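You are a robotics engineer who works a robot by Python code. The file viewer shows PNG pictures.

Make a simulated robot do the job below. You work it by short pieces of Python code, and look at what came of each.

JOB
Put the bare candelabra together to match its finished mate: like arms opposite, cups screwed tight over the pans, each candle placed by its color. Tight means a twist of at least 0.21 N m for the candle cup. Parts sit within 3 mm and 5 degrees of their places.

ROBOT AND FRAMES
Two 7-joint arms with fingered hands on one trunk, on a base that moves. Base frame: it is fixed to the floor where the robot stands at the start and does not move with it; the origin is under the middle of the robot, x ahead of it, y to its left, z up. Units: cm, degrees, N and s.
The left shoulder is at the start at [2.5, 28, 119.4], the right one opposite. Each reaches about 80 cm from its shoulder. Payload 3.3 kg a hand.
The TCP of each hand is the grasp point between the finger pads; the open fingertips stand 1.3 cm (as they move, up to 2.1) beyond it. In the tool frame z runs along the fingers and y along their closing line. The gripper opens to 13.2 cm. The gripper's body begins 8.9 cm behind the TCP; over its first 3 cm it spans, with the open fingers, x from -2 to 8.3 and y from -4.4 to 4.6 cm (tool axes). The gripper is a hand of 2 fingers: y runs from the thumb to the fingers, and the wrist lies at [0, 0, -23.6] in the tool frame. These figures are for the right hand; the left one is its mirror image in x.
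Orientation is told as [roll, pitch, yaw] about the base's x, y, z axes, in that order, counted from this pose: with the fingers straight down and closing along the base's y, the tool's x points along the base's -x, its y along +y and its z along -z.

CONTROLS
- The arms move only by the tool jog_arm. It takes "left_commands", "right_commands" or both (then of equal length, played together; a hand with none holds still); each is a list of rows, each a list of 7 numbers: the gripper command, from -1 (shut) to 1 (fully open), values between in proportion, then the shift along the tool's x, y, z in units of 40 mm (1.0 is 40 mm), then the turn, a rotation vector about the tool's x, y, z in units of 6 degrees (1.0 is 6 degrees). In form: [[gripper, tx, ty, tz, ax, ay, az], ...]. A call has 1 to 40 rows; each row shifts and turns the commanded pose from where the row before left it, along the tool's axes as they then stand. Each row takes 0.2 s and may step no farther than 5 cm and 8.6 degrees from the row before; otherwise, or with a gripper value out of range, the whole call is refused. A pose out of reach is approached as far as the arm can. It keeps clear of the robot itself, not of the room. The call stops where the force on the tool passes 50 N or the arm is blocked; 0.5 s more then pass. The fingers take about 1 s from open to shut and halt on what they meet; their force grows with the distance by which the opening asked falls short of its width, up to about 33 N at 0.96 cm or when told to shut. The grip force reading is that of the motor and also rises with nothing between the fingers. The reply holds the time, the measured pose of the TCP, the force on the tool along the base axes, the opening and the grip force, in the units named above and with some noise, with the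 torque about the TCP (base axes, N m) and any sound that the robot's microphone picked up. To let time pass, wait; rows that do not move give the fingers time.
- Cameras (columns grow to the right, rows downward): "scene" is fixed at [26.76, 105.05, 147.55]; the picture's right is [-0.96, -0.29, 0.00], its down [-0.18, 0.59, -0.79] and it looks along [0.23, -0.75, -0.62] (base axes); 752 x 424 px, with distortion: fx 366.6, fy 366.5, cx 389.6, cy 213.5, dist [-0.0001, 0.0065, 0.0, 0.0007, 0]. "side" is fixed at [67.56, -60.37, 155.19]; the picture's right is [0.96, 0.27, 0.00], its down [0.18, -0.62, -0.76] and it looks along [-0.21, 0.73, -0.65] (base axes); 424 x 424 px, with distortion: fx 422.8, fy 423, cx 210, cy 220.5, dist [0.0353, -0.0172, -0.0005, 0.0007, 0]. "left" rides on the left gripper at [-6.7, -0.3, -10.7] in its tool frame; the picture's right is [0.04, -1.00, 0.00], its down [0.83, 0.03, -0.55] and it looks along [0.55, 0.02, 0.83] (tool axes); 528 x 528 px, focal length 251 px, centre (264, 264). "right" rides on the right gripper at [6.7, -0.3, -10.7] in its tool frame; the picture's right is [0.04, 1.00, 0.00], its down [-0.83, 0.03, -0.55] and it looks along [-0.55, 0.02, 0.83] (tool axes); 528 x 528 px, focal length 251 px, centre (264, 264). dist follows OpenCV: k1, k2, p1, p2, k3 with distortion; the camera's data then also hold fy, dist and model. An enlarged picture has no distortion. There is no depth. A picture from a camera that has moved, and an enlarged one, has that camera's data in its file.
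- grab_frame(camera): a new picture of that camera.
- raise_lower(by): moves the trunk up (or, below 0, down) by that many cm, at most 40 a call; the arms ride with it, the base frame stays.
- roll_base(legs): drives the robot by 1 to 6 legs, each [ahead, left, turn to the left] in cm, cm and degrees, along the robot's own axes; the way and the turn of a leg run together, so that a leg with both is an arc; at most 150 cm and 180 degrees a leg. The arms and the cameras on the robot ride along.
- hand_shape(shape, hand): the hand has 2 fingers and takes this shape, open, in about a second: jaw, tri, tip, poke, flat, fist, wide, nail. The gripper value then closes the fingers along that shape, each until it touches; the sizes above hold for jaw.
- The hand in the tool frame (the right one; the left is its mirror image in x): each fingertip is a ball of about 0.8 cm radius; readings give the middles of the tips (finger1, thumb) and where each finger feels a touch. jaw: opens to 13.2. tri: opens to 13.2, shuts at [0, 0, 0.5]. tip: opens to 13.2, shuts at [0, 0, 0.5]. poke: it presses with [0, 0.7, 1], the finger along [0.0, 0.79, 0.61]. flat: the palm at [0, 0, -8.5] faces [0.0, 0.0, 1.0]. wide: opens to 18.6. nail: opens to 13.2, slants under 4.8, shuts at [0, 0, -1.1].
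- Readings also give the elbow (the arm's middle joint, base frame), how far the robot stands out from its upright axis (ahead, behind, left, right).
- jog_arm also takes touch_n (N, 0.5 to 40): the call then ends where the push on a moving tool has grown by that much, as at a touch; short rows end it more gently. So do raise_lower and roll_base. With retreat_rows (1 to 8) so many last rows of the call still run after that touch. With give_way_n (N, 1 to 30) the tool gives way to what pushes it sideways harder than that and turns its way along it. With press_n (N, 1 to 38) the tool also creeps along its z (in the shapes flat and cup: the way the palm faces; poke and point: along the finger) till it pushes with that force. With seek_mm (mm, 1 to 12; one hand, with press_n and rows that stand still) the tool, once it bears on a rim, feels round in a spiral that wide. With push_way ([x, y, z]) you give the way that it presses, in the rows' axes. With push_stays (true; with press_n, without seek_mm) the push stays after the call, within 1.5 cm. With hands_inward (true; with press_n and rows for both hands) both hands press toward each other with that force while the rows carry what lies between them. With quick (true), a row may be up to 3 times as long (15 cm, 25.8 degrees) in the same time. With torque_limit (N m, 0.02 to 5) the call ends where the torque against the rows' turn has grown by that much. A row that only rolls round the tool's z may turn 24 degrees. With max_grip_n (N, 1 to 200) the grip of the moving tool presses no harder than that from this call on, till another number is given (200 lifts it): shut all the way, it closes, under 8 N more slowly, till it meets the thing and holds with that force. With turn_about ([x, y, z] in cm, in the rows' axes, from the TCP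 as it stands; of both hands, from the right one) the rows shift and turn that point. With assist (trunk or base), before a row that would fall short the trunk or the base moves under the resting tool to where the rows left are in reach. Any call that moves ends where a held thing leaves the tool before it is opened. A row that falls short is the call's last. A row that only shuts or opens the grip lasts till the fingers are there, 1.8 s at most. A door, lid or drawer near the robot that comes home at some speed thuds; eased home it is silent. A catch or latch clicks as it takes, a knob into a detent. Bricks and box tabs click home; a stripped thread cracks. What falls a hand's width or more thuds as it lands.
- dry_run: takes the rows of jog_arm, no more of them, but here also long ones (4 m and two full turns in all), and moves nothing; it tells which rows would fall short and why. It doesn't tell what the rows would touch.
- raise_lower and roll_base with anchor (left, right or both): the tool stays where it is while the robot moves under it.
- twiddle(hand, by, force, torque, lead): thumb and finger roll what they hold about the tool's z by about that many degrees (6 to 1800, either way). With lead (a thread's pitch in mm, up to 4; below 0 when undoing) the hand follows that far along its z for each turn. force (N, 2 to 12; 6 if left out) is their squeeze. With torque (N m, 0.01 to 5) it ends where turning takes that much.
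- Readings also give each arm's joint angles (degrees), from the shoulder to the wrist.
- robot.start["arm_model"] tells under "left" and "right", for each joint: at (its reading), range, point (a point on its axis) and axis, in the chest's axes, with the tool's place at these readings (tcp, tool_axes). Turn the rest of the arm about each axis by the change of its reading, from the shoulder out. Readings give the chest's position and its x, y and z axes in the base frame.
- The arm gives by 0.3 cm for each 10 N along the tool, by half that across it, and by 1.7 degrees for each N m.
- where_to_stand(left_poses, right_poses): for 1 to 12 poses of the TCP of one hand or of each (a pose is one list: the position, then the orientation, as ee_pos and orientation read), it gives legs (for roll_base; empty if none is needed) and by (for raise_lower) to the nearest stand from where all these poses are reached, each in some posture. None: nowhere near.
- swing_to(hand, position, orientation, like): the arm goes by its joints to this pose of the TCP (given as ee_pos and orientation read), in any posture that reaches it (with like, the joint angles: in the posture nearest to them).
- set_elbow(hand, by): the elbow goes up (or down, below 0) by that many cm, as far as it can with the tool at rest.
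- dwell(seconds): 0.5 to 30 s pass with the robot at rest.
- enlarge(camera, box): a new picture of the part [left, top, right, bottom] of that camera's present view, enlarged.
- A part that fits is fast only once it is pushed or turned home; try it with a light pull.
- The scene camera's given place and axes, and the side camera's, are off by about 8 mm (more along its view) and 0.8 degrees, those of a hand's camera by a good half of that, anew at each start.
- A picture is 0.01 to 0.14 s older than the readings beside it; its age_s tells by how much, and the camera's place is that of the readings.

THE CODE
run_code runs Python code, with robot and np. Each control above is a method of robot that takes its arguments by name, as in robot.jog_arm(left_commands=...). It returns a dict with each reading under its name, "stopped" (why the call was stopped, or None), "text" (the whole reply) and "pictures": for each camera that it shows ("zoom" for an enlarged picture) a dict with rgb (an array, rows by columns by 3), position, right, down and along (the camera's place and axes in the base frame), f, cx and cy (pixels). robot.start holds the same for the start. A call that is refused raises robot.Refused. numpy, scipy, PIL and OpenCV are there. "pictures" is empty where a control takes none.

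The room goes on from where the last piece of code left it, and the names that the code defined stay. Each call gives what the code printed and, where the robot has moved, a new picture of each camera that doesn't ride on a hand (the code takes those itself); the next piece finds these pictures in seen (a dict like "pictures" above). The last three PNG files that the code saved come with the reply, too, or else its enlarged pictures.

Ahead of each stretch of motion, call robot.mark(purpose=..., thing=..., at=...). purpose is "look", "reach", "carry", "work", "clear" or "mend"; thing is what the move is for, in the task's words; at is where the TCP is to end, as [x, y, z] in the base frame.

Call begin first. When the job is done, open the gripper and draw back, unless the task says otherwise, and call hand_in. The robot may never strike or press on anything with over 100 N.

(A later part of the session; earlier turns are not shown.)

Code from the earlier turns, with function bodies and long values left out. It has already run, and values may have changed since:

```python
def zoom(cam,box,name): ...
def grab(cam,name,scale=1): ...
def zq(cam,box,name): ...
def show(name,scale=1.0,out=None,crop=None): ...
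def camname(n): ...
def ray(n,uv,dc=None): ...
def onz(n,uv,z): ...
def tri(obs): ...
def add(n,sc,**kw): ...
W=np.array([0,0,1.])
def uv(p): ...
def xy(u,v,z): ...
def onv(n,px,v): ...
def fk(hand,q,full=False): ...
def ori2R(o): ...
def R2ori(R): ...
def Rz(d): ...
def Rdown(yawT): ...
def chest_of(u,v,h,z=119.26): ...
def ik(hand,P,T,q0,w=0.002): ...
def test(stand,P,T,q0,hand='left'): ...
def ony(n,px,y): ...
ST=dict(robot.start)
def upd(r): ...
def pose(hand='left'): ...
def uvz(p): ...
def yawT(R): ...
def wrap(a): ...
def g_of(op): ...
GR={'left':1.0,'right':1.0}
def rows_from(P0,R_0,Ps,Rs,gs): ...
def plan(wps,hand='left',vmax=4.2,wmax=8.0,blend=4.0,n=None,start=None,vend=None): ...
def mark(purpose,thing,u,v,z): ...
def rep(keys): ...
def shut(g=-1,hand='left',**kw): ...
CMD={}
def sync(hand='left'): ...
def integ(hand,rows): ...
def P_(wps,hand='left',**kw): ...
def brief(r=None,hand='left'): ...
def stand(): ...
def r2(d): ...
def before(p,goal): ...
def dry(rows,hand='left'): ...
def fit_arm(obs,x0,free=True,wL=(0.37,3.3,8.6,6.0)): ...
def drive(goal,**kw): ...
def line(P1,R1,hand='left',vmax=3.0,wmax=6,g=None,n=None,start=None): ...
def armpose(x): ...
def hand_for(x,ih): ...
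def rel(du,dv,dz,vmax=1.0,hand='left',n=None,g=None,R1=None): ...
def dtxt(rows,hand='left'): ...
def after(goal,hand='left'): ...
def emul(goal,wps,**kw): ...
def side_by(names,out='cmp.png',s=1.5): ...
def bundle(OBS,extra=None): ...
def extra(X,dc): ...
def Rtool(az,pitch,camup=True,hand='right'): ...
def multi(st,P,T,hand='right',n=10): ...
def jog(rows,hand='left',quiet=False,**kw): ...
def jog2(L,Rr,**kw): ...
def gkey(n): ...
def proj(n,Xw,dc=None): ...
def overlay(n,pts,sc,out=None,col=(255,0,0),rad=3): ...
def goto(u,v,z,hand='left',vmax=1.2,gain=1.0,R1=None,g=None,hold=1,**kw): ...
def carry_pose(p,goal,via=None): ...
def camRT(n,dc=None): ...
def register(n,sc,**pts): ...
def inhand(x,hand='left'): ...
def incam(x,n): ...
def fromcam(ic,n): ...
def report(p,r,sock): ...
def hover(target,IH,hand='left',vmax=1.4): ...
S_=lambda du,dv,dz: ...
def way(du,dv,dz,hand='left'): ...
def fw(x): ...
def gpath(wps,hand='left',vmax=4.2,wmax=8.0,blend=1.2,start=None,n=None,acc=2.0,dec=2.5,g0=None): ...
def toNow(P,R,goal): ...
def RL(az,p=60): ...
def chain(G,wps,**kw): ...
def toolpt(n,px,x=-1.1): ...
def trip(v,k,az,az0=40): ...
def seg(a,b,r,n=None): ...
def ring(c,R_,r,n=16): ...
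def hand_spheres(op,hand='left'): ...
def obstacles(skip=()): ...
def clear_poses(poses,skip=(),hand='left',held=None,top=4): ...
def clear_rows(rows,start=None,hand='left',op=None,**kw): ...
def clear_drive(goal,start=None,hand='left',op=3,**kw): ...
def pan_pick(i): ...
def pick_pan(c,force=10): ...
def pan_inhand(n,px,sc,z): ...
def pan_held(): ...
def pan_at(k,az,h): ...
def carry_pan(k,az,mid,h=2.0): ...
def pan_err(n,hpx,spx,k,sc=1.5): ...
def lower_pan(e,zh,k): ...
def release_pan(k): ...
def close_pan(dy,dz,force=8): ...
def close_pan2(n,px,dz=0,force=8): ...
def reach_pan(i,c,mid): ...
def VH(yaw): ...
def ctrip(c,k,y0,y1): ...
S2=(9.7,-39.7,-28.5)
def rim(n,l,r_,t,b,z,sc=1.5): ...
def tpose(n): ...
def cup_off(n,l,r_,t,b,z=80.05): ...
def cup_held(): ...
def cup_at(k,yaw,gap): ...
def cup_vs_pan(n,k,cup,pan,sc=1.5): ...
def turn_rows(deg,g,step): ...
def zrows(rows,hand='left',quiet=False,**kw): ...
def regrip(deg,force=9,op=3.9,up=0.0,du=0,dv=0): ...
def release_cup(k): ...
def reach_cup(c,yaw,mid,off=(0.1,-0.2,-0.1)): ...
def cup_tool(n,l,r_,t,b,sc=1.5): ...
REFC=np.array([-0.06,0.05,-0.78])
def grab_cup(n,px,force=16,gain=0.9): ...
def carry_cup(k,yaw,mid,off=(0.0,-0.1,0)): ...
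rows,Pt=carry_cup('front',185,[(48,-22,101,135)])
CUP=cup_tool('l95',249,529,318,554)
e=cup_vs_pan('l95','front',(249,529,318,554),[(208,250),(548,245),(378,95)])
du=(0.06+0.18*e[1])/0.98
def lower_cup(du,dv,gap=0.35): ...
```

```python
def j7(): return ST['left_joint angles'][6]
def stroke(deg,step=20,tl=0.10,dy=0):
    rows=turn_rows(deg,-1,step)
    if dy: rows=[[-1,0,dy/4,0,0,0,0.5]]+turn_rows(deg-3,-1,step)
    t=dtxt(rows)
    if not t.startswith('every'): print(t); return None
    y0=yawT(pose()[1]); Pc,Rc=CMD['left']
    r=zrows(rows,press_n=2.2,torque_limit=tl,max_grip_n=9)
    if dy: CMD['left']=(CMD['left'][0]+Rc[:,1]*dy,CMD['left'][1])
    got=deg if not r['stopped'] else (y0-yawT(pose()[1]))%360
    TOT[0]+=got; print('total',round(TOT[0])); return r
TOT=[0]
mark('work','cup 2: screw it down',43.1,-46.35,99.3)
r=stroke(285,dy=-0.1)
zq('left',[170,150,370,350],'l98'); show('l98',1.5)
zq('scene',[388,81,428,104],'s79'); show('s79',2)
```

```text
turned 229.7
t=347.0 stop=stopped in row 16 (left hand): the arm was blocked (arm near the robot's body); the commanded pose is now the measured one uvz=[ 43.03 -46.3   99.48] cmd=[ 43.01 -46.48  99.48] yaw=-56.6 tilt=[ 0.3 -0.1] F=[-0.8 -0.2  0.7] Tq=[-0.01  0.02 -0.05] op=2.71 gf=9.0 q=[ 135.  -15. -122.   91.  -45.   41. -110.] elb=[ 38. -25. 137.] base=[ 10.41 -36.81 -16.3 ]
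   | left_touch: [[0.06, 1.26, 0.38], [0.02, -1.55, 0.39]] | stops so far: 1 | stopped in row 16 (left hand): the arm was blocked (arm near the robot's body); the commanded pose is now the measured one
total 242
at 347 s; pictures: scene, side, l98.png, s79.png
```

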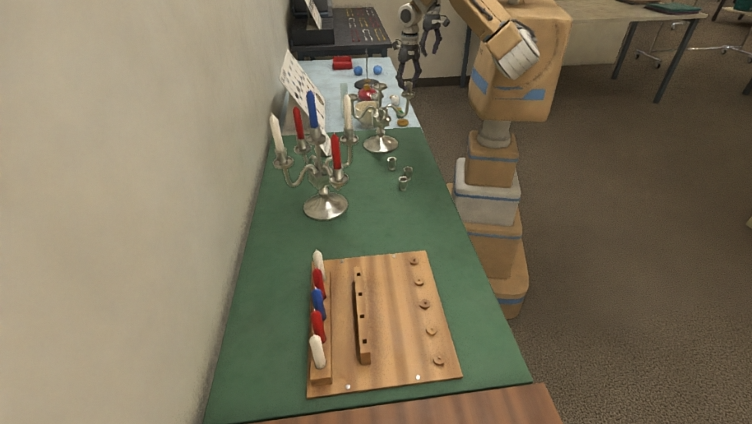

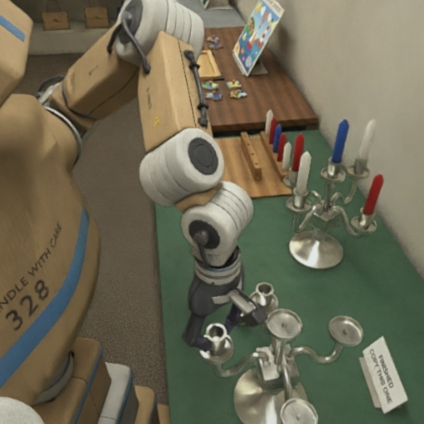

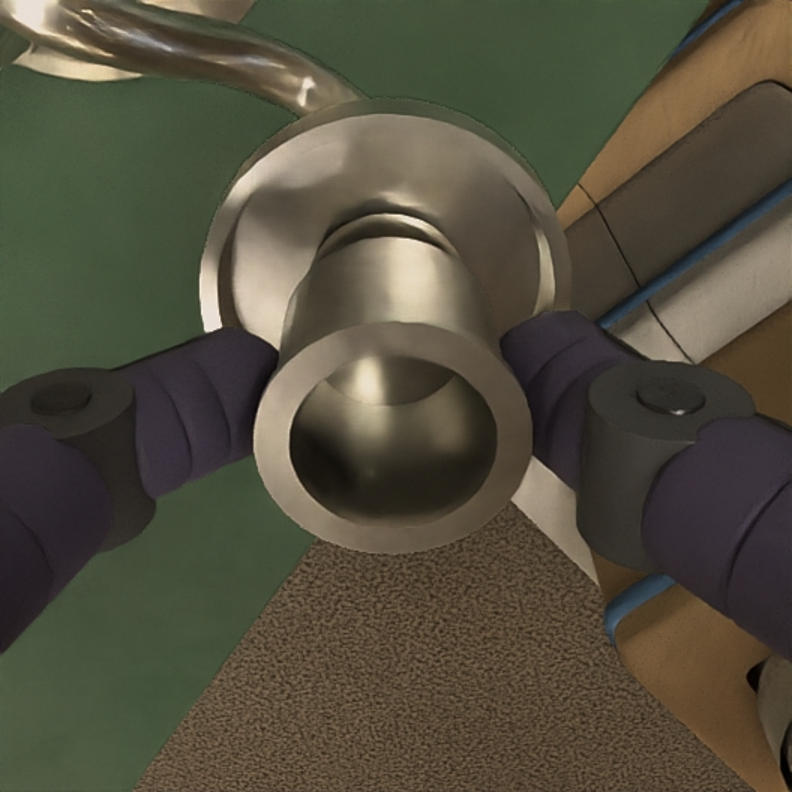

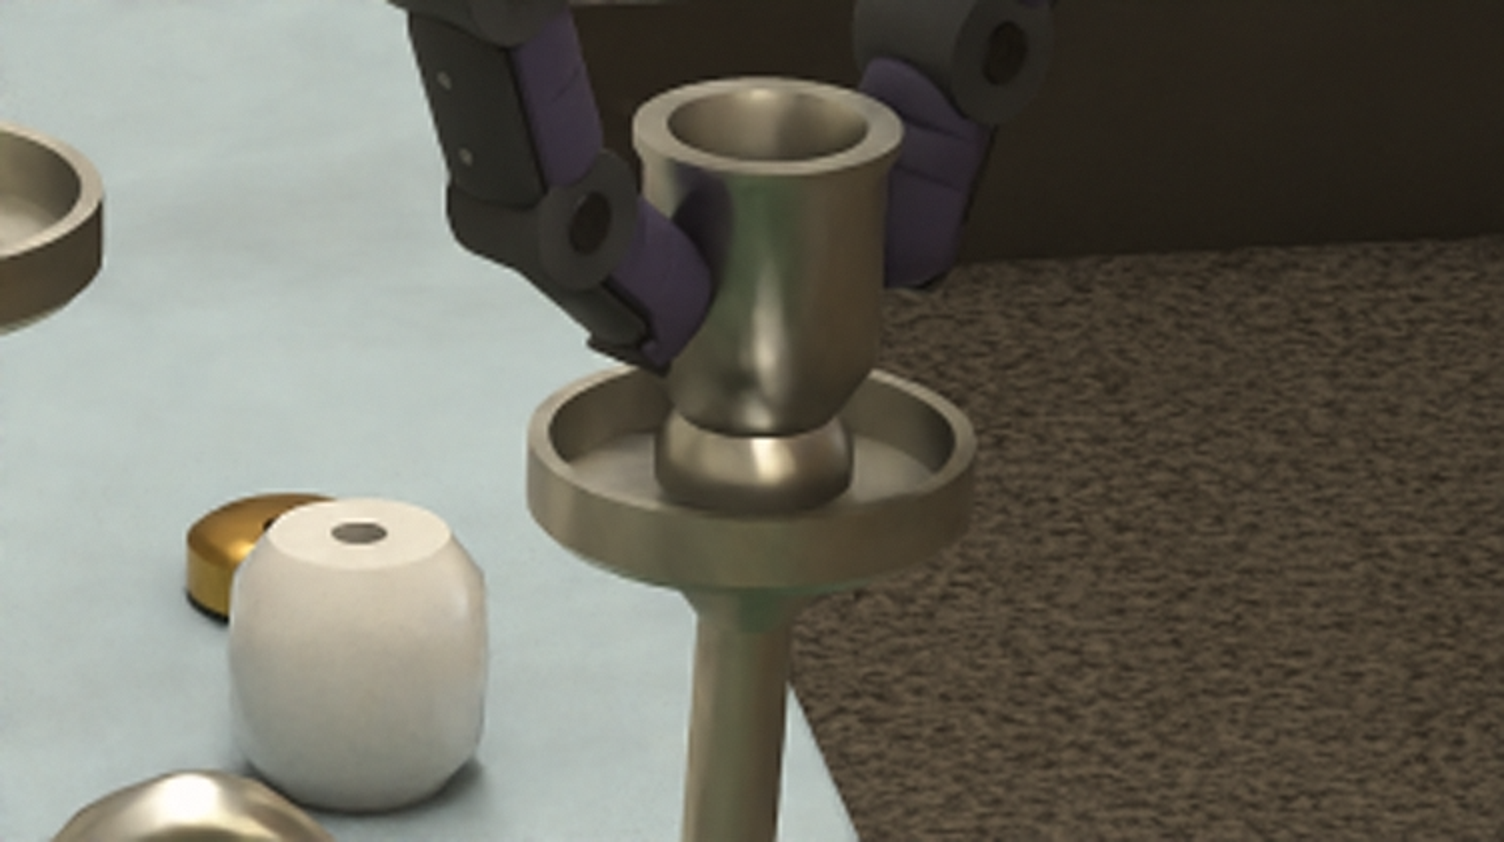

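```python
sync()
regrip(278,up=0.05)
r=stroke(243)
zq('left',[170,150,370,350],'l99'); show('l99',1.5)
zq('scene',[388,81,428,104],'s80'); show('s80',2)
```

```text
t=352.5 stop=None uvz=[ 43.03 -46.31  99.48] cmd=[ 43.03 -46.3   99.53] yaw=-138.6 tilt=[ 0.1 -0. ] F=[-0.1  0.1  0.7] Tq=[ 0.   -0.02 -0.04] op=2.56 gf=9.1 q=[ 123.  -11. -105.   85.  -71.   32.  156.] elb=[ 42. -25. 134.] base=[ 10.41 -36.81 -16.3 ]
   | left_touch: [[0.0, 1.57, 0.53], [-0.11, -1.52, 0.42]] | stops so far: 1
turned 204.4
t=355.7 stop=stopped in row 14 (left hand): the arm was blocked (arm near the robot's body); the commanded pose is now the measured one uvz=[ 42.99 -46.31  99.44] cmd=[ 43.03 -46.3   99.49] yaw=6.7 tilt=[0.5 0.1] F=[-0.3  0.5  0.9] Tq=[ 0.01 -0.   -0.04] op=2.56 gf=8.5 q=[ 133.  -14. -120.   90.  -49.   41.  -48.] elb=[ 39. -25. 137.] base=[ 10.41 -36.81 -16.3 ]
   | left_touch: [[0.13, 1.48, 0.49], [-0.15, -1.44, 0.43]] | stops so far: 2 | stopped in row 14 (left hand): the arm was blocked (arm near the robot's body); the commanded pose is now the measured one
total 456
at 356 s; pictures: scene, side, l99.png, s80.png
```

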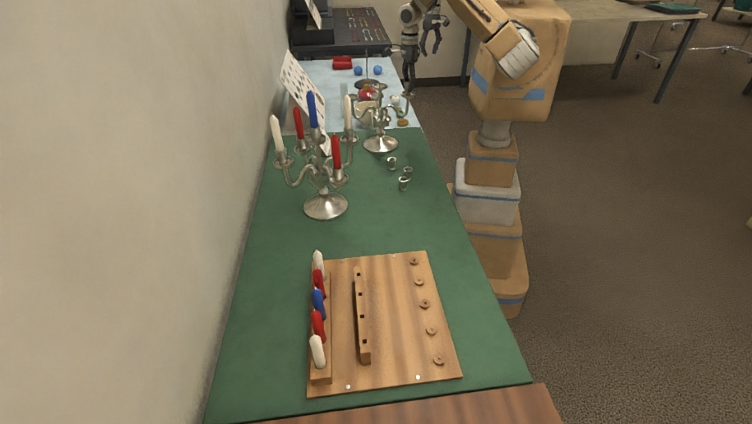

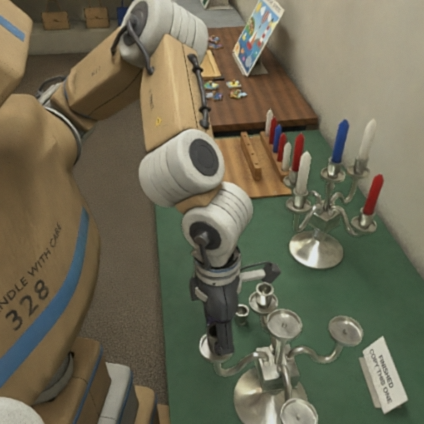

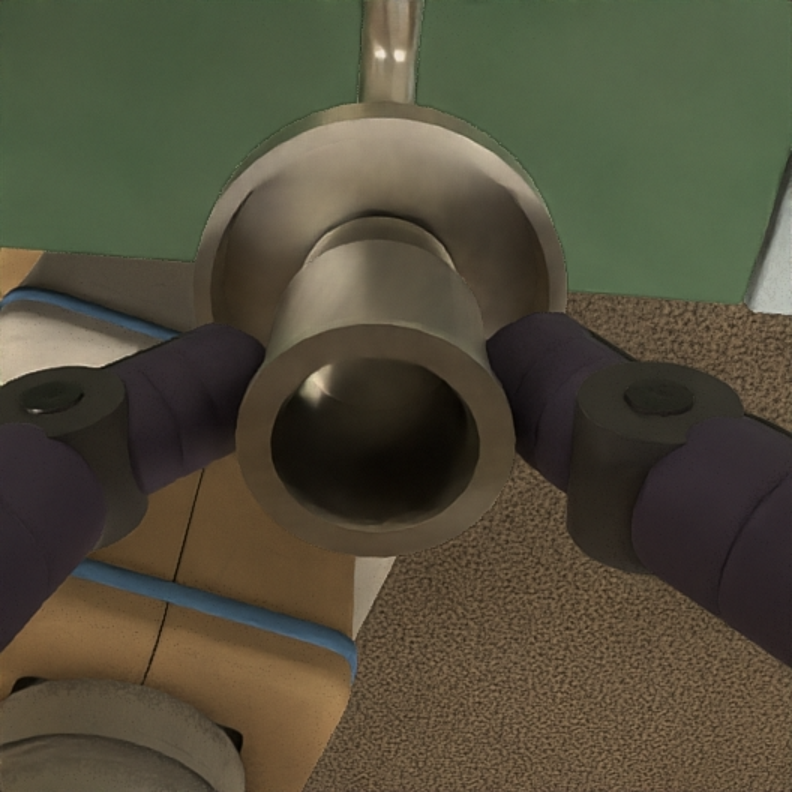

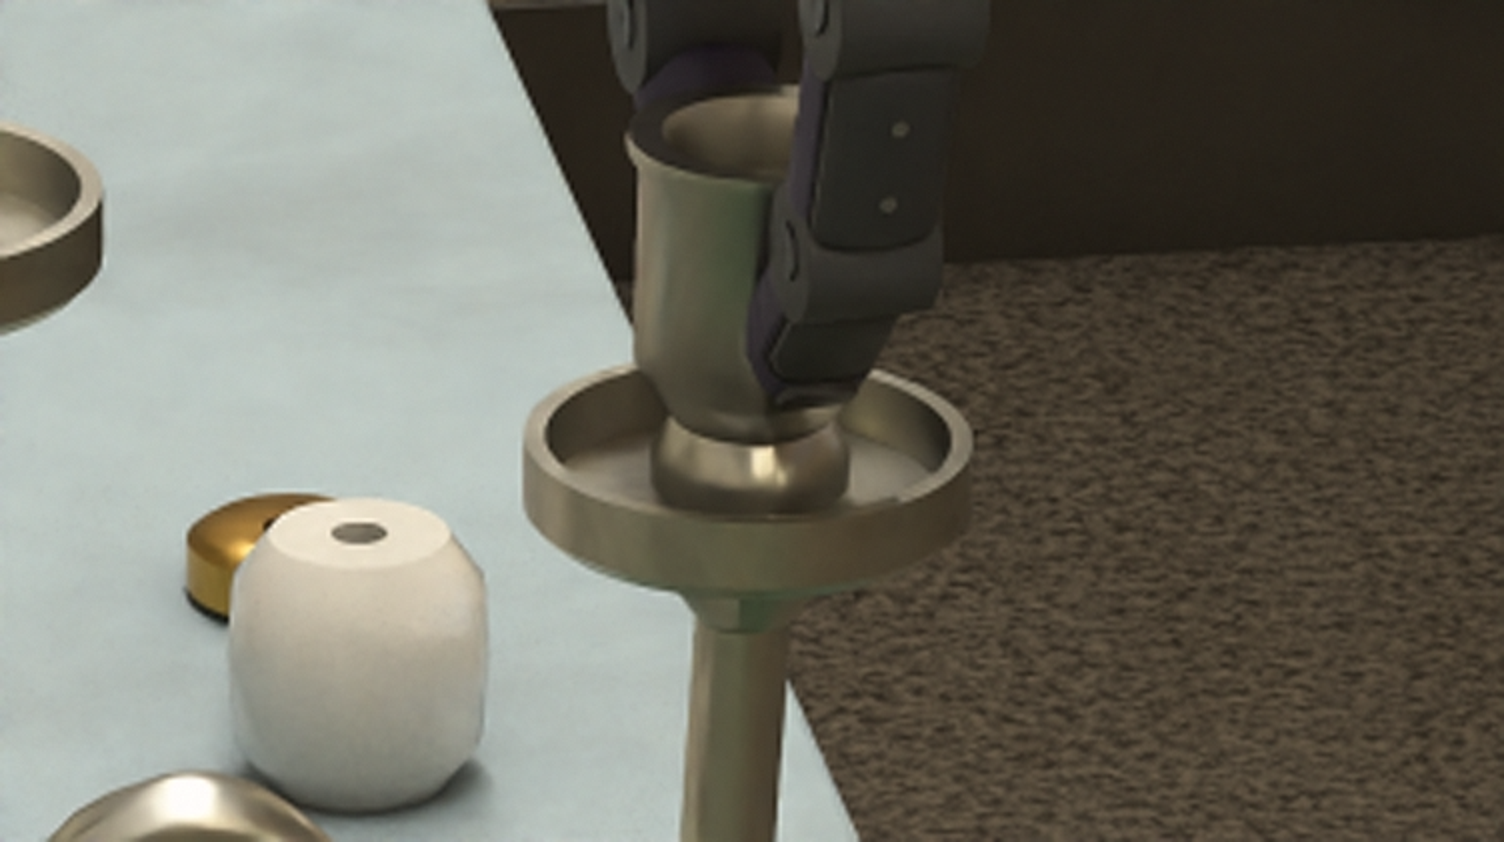

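```python
def rect(z,f,b,w): return [np.array([x,y,z]) for x in np.linspace(-b,f,13) for y in (-w,w)]+[np.array([x,y,z]) for y in np.linspace(-w,w,11) for x in (-b,f)]
overlay('s0',rect(15,26,30,25),2,'o1',rad=2); overlay('d0',rect(15,26,30,25),2,'o2',rad=2)
print(robot.start['text'][:1500])
```

```text
t: 0.0
left_ee_pos: [43.21, 37.44, 100.93]
left_orientation: [-0.1, 0.1, 0.0]
left_force: [0.1, -0.1, -0.6]
left_wrist_torque: [0.01, 0.01, 0.0]
left_opening: 13.21
left_gripper_force: 0.1
left_shape: jaw
left_fingertips: [[0.02, 7.4, 0.5], [0.0, -7.47, 0.46]]
left_joint angles: [127.6, 38.4, -125.6, 85.0, -81.3, 28.2, -140.0]
left_elbow: [23.17, 44.33, 132.11]
right_ee_pos: [28.42, 0.5, 100.91]
right_orientation: [0.0, 0.1, 0.0]
right_force: [0.2, -1.3, 0.0]
right_wrist_torque: [0.02, 0.01, -0.01]
right_opening: 13.19
right_gripper_force: 0.1
right_shape: jaw
right_fingertips: [[0.07, 7.39, 0.46], [0.07, -7.43, 0.53]]
right_joint angles: [117.7, -9.4, -88.4, 96.9, -83.7, 25.1, 108.1]
right_elbow: [27.96, -20.32, 131.74]
trunk travel left (down, up): [-47.5, 28.6]
robot x, y, heading: [-0.01, 0.04, 0.1]
stands out: [52.3, 28.0, 52.2, 33.8]
chest position: [0.99, 0.14, 119.26]
chest axes: [[0.9996, -0.0001, -0.0297], [0.0, 1.0, -0.0018], [0.0297, 0.0018, 0.9996]]
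at 356 s; pictures: o1.png, o2.png
```

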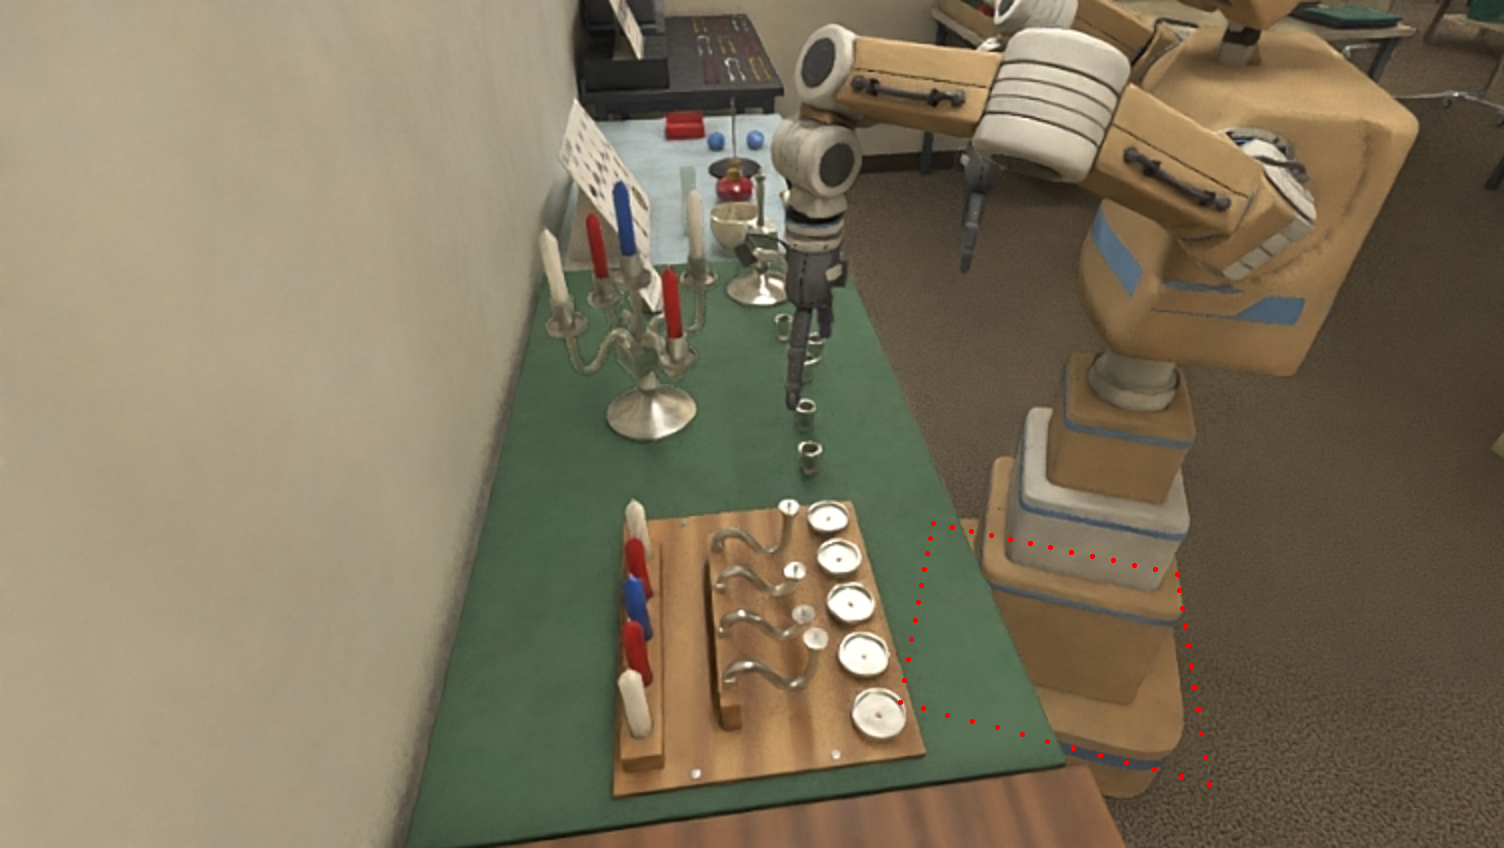

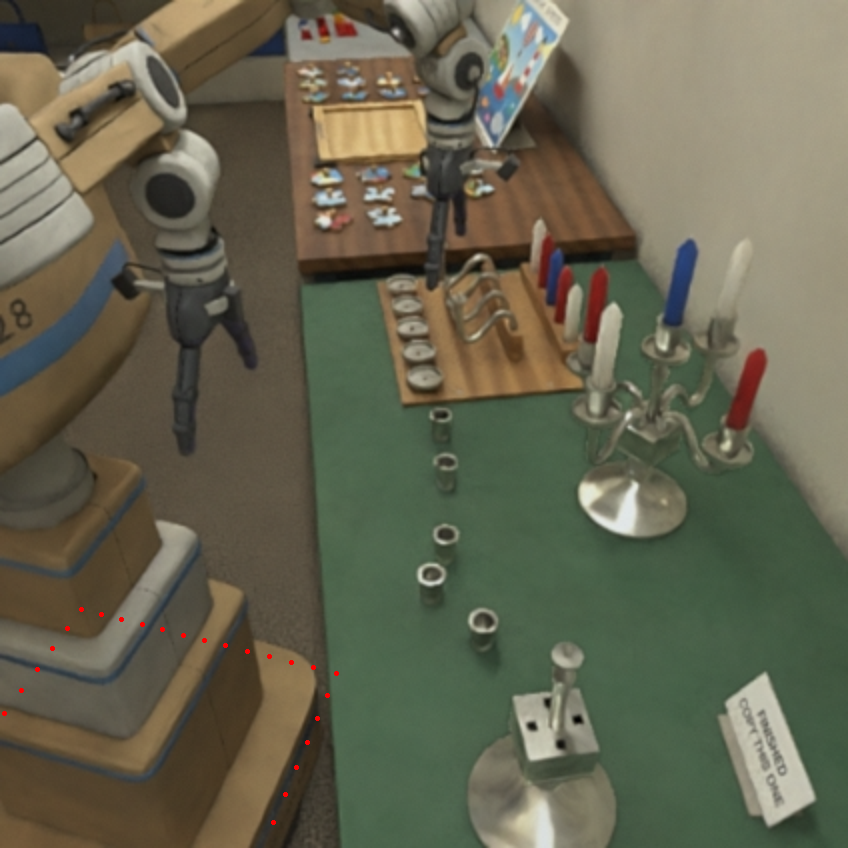

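```python
mark('work','cup 2: screw it down',43.0,-46.3,99.4)
jog([[g_of(6.0),0,0,0,0,0,0]],quiet=True)
Pk_=pose()
drive(S2,anchor='left'); sync(); print('hand moved',uv(pose()[0]-Pk_[0]))
sync('right'); brief(None,'right')
zq('left',[170,150,370,350],'l100'); show('l100',1.5)
```

```text
t=359.1 stop=None uvz=[ 42.98 -46.25  99.51] cmd=[ 42.85 -46.1   99.48] yaw=6.8 tilt=[0.2 0. ] F=[ 0.9  0.8 -0.6] Tq=[-0.02 -0.01  0.  ] op=5.96 gf=0.1 q=[ 135.    5. -119.  112.  -52.   32.  -38.] elb=[ 45. -26. 138.] base=[  9.57 -38.92 -28.8 ]
   | stops so far: 2
hand moved [-0.18  0.2  -0.01]
t=359.1 stop=None uvz=[ 19.32 -81.6  102.81] cmd=[ 19.32 -81.6  102.81] yaw=-67.3 tilt=[ 0.1 -0.4] F=[0.3 0.1 0. ] Tq=[ 0.01 -0.02  0.02] op=3.8 gf=0.0 q=[ 146.   51. -122.  133.  -77.   31.  115.] elb=[ -1. -90. 135.] base=[  9.57 -38.92 -28.8 ]
at 359 s; pictures: scene, side, l100.png
```

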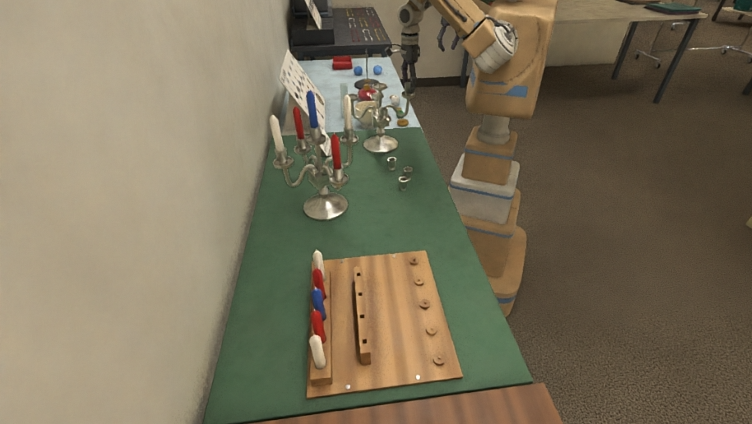

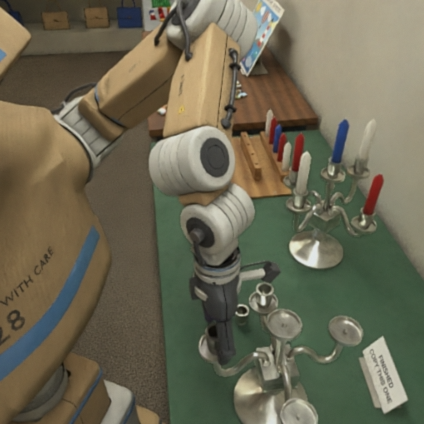

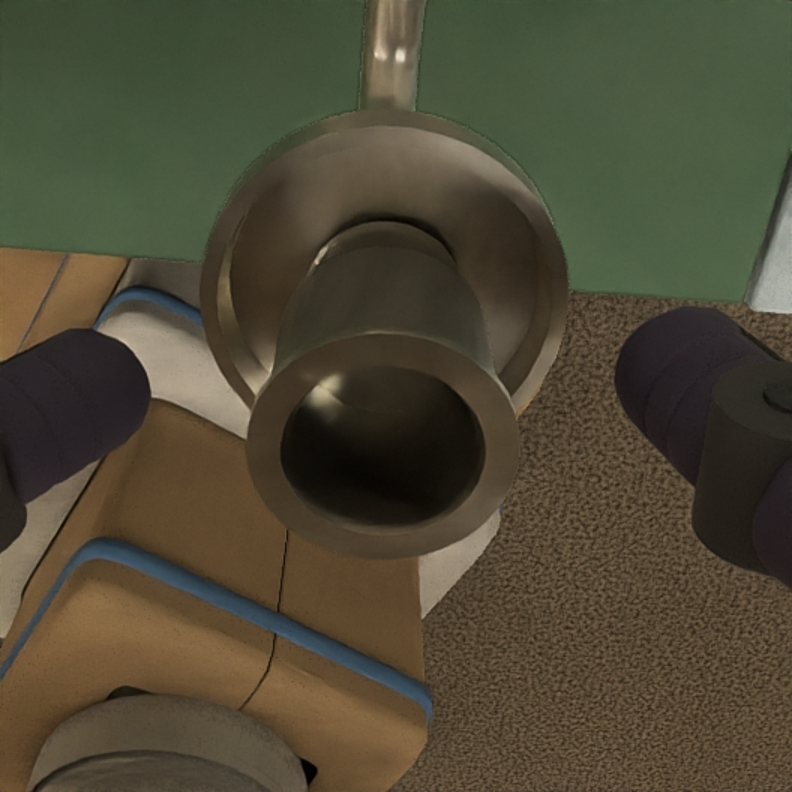

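```python
def recentre(n,px):
    e=cup_tool(n,*px)-REFC; print('offset in tool',e.round(2)); return uvz(tpose(n)[1]@e)
def regrip(deg,force=9,op=3.9,d=(0,0,0),close=True):
    g=g_of(op); P,R=CMD['left']
    if GR['left']<g: jog([[g,0,0,0,0,0,0]],quiet=True)
    T=turn_rows(-deg+6,g,23.5); first=[max(g,g_of(4.6)) if GR['left']>g else g]+[float(a) for a in R.T@xy(*d)/4]+[0,0,-1.0]
    rows=[first]+T+([[-1,0,0,0,0,0,0]] if close else [])
    if dry(rows): return jog(rows,max_grip_n=force)
d=recentre('l100',(246,521,334,559))
regrip(200,d=d*0.9)
r=stroke(300)
zq('left',[170,150,370,350],'l101'); show('l101',1.5)
zq('scene',[388,81,428,104],'s81'); show('s81',2)
```

```text
offset in tool [ 0.28 -0.05  0.07]
t=363.0 stop=None uvz=[ 42.86 -46.27  99.48] cmd=[ 42.73 -46.33  99.44] yaw=-153.2 tilt=[0.2 0.3] F=[-0.1 -0.6  0.6] Tq=[-0.   -0.03  0.  ] op=2.31 gf=8.9 q=[ 122.    9. -103.  110.  -72.   26.  157.] elb=[ 49. -26. 134.] base=[  9.57 -38.92 -28.8 ]
   | left_touch: [[0.0, 1.63, 0.59], [-0.03, -1.39, 0.54]] | stops so far: 2
turned 293.0
t=366.7 stop=None uvz=[ 42.9  -46.32  99.28] cmd=[ 42.73 -46.32  99.24] yaw=-93.4 tilt=[ 0.2 -0.2] F=[ 1.7 -0.3  2. ] Tq=[ 0.01 -0.12  0.03] op=2.29 gf=9.3 q=[ 138.    3. -124.  113.  -44.   32. -136.] elb=[ 43. -26. 140.] base=[  9.57 -38.92 -28.8 ]
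   | left_touch: [[-0.01, 1.57, 0.47], [-0.03, -1.3, 0.45]] | stops so far: 2
total 756
at 367 s; pictures: scene, side, l101.png, s81.png
```

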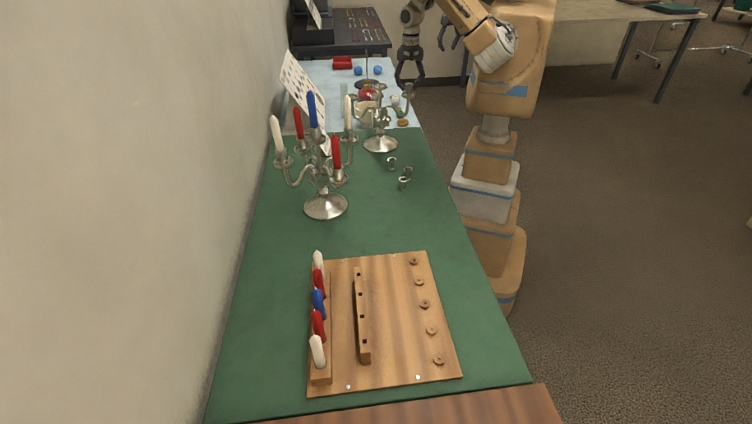

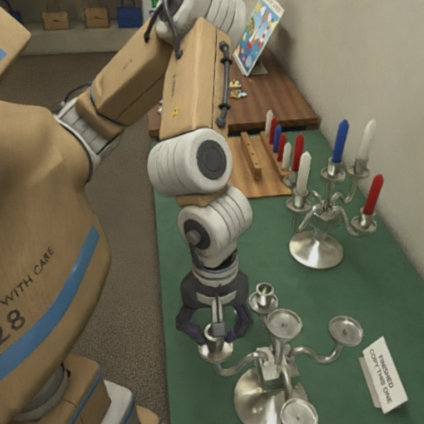

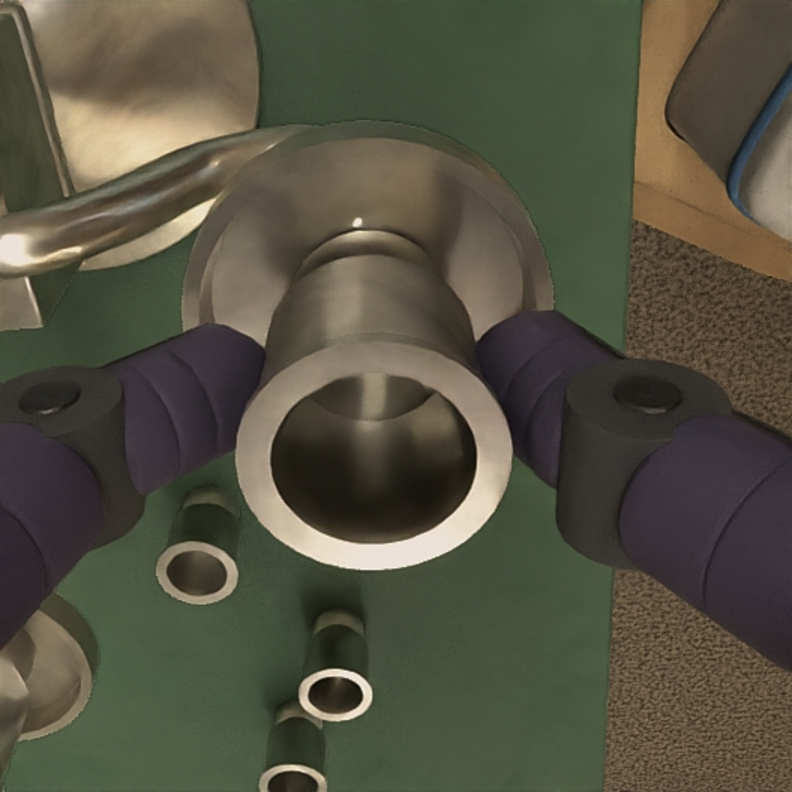

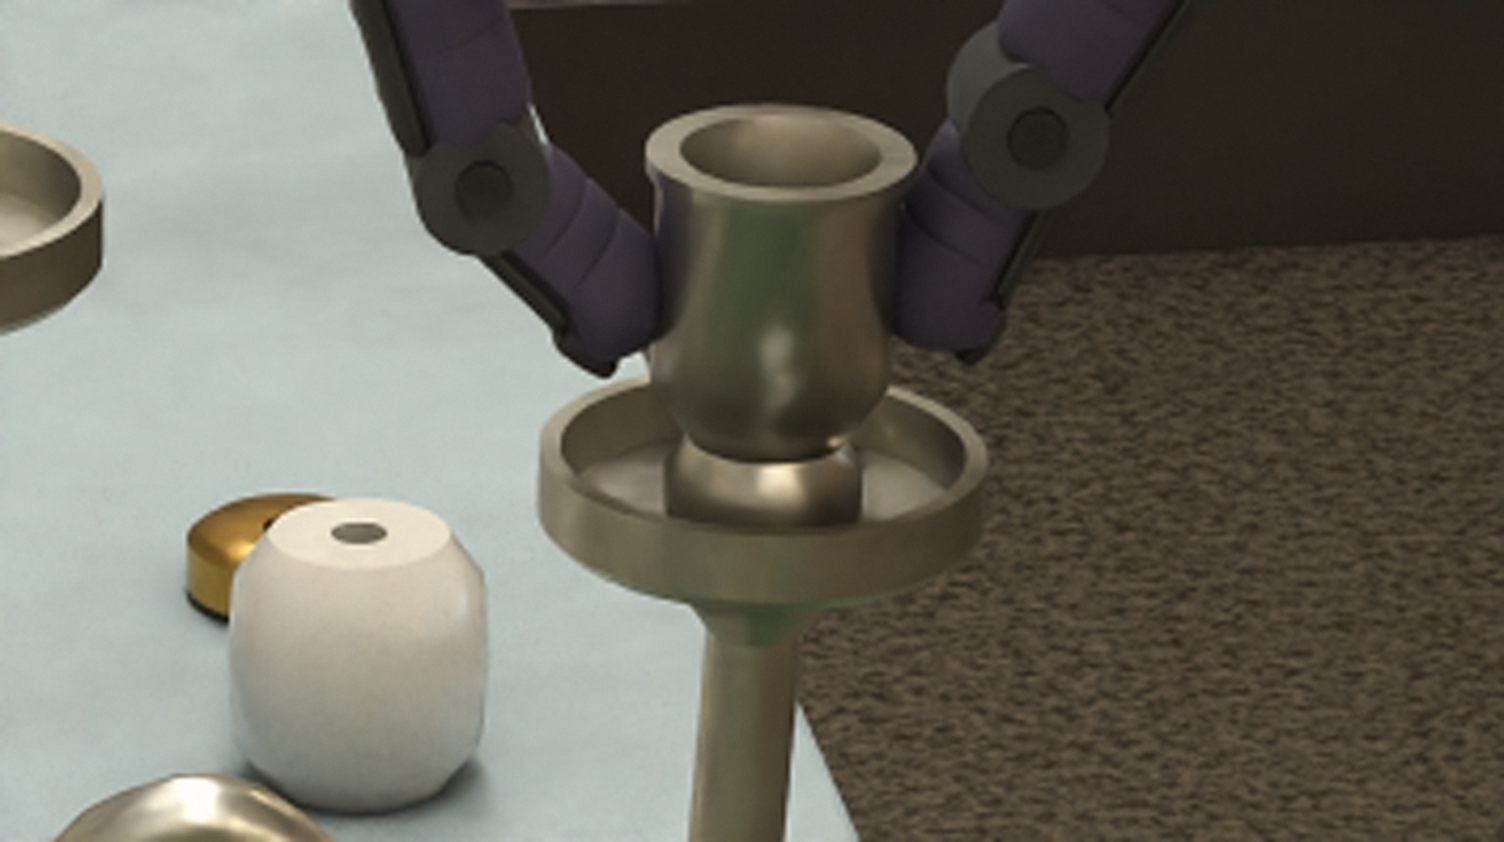

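```python
def pan_tool(n,l,r_,t,y=285,sc=1.5):
    Pm,Rm=tpose(n)
    def at(zt):
        q=[]
        for px in ((l,y),(r_,y),((l+r_)/2,t)):
            o,d=ray(n,np.array(px)/sc); o=Rm.T@(o-Pm); d=Rm.T@d; q.append(o+d*(zt-o[2])/d[2])
        return q
    q=at(2.8); dia=np.linalg.norm(q[0]-q[1]); zt=-10.4+13.2*5.42/dia; q=at(zt)
    return np.array([q[2][0]+2.71,(q[0][1]+q[1][1])/2,zt])
print('ref',pan_tool('l92',187,558,117).round(2),pan_tool('l85',195,562,112).round(2),pan_tool('l97',202,572,120).round(2),'l100',pan_tool('l100',201,569,126).round(2),'l101',pan_tool('l101',181,554,137).round(2))
regrip(290,d=(0.2,0.08,0.15),close=False)
zq('left',[170,150,370,350],'l102'); show('l102',1.5)
zq('scene',[388,81,428,104],'s82'); show('s82',2)
```

```text
ref [-0.01  0.12  2.96] [-0.04  0.03  3.11] [ 0.04 -0.09  3.  ] l100 [ 0.14 -0.06  3.07] l101 [0.23 0.19 2.89]
t=371.2 stop=None uvz=[ 43.13 -46.13  99.37] cmd=[ 42.93 -46.24  99.39] yaw=-162.8 tilt=[ 0.6 -0.2] F=[-1.   0.8 -0.1] Tq=[0.01 0.01 0.01] op=3.83 gf=0.0 q=[ 122.    9. -104.  110.  -72.   26.  147.] elb=[ 48. -26. 134.] base=[  9.57 -38.92 -28.8 ]
   | stops so far: 2
at 371 s; pictures: scene, side, l102.png, s82.png
```

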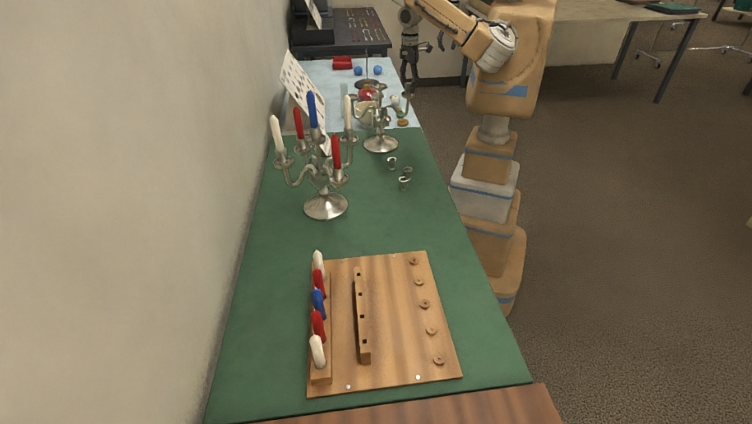

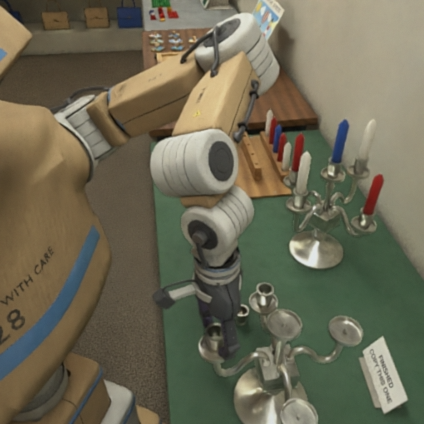

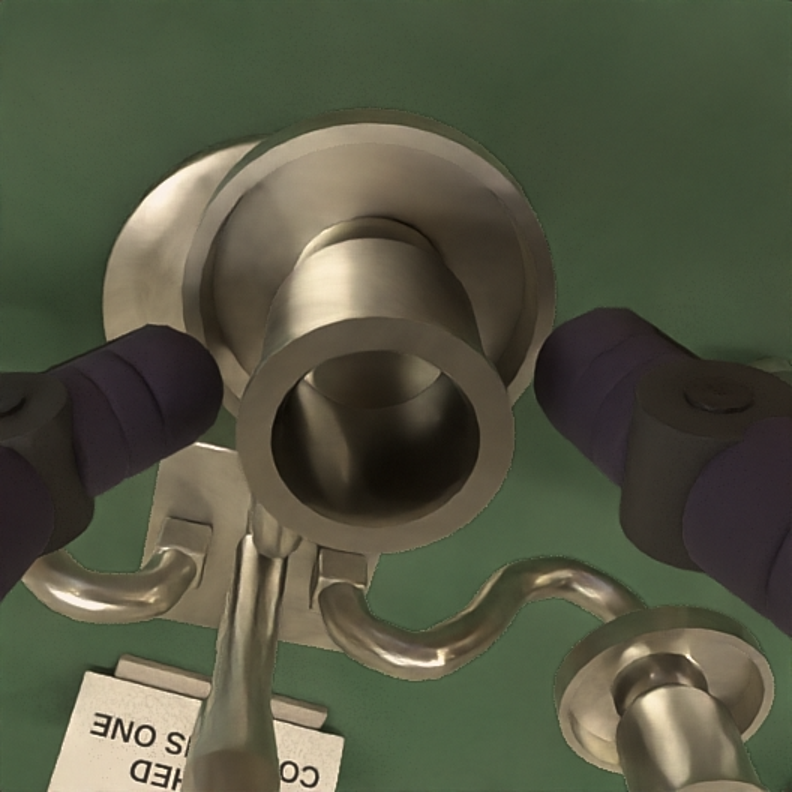

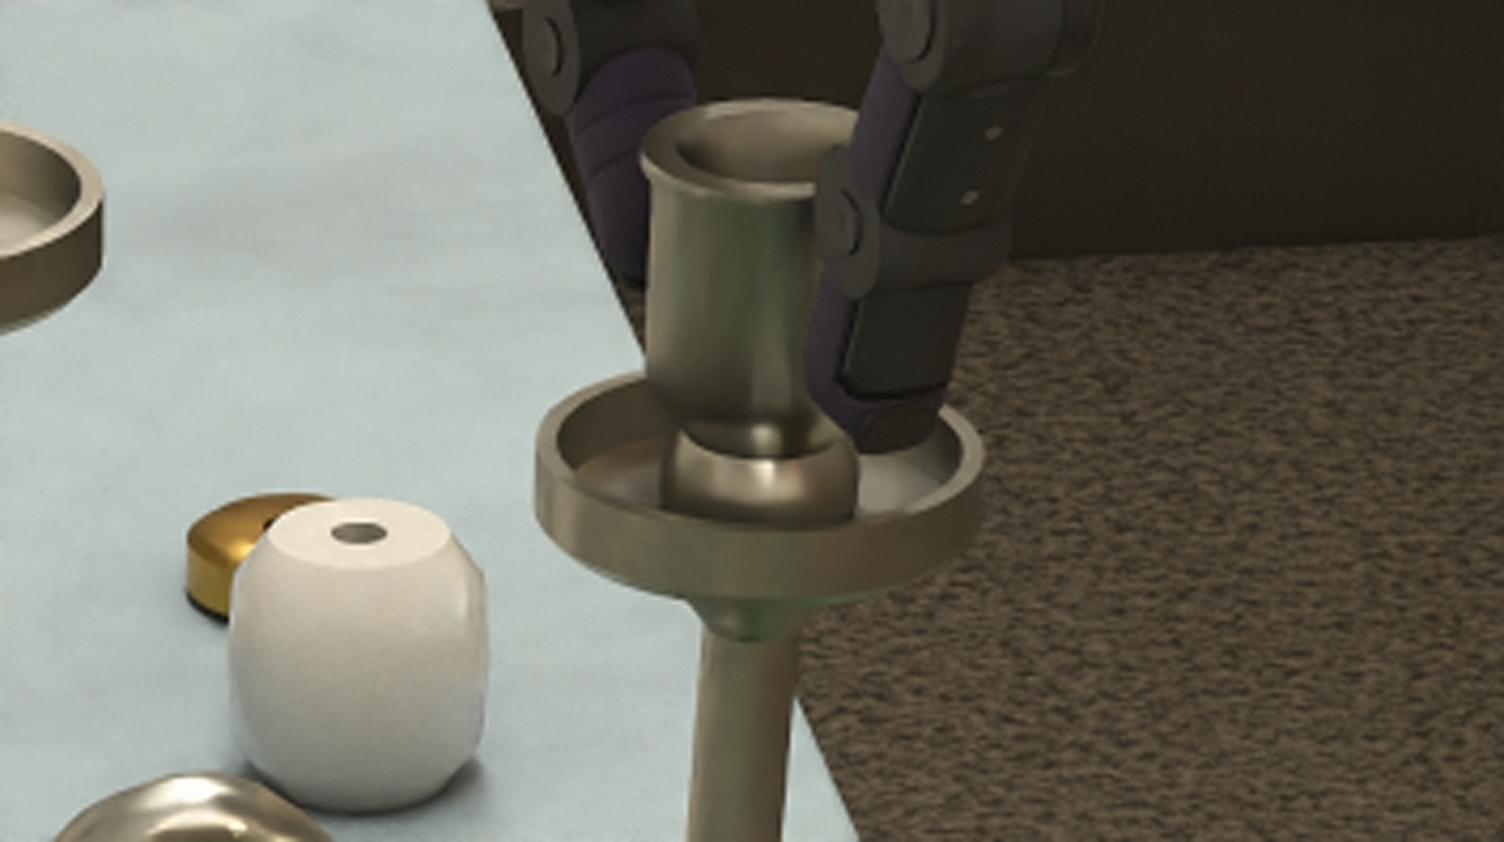

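```python
shut(-1,max_grip_n=9,quiet=True)
r=stroke(295)
zq('left',[170,150,370,350],'l103'); show('l103',1.5)
zq('scene',[388,81,428,104],'s83'); show('s83',2)
```

```text
turned 288.1
t=376.6 stop=None uvz=[ 43.13 -46.23  99.31] cmd=[ 42.93 -46.24  99.37] yaw=-98.0 tilt=[ 0.4 -0.1] F=[-0.3  0.5  0.2] Tq=[0.01 0.01 0.04] op=2.49 gf=3.8 q=[ 138.    3. -124.  113.  -44.   32. -141.] elb=[ 44. -26. 139.] base=[  9.57 -38.92 -28.8 ]
   | left_touch: [[-0.2, 1.62, 0.46], [-0.06, -1.44, 0.49]] | stops so far: 2
total 1051
at 377 s; pictures: scene, side, l103.png, s83.png
```

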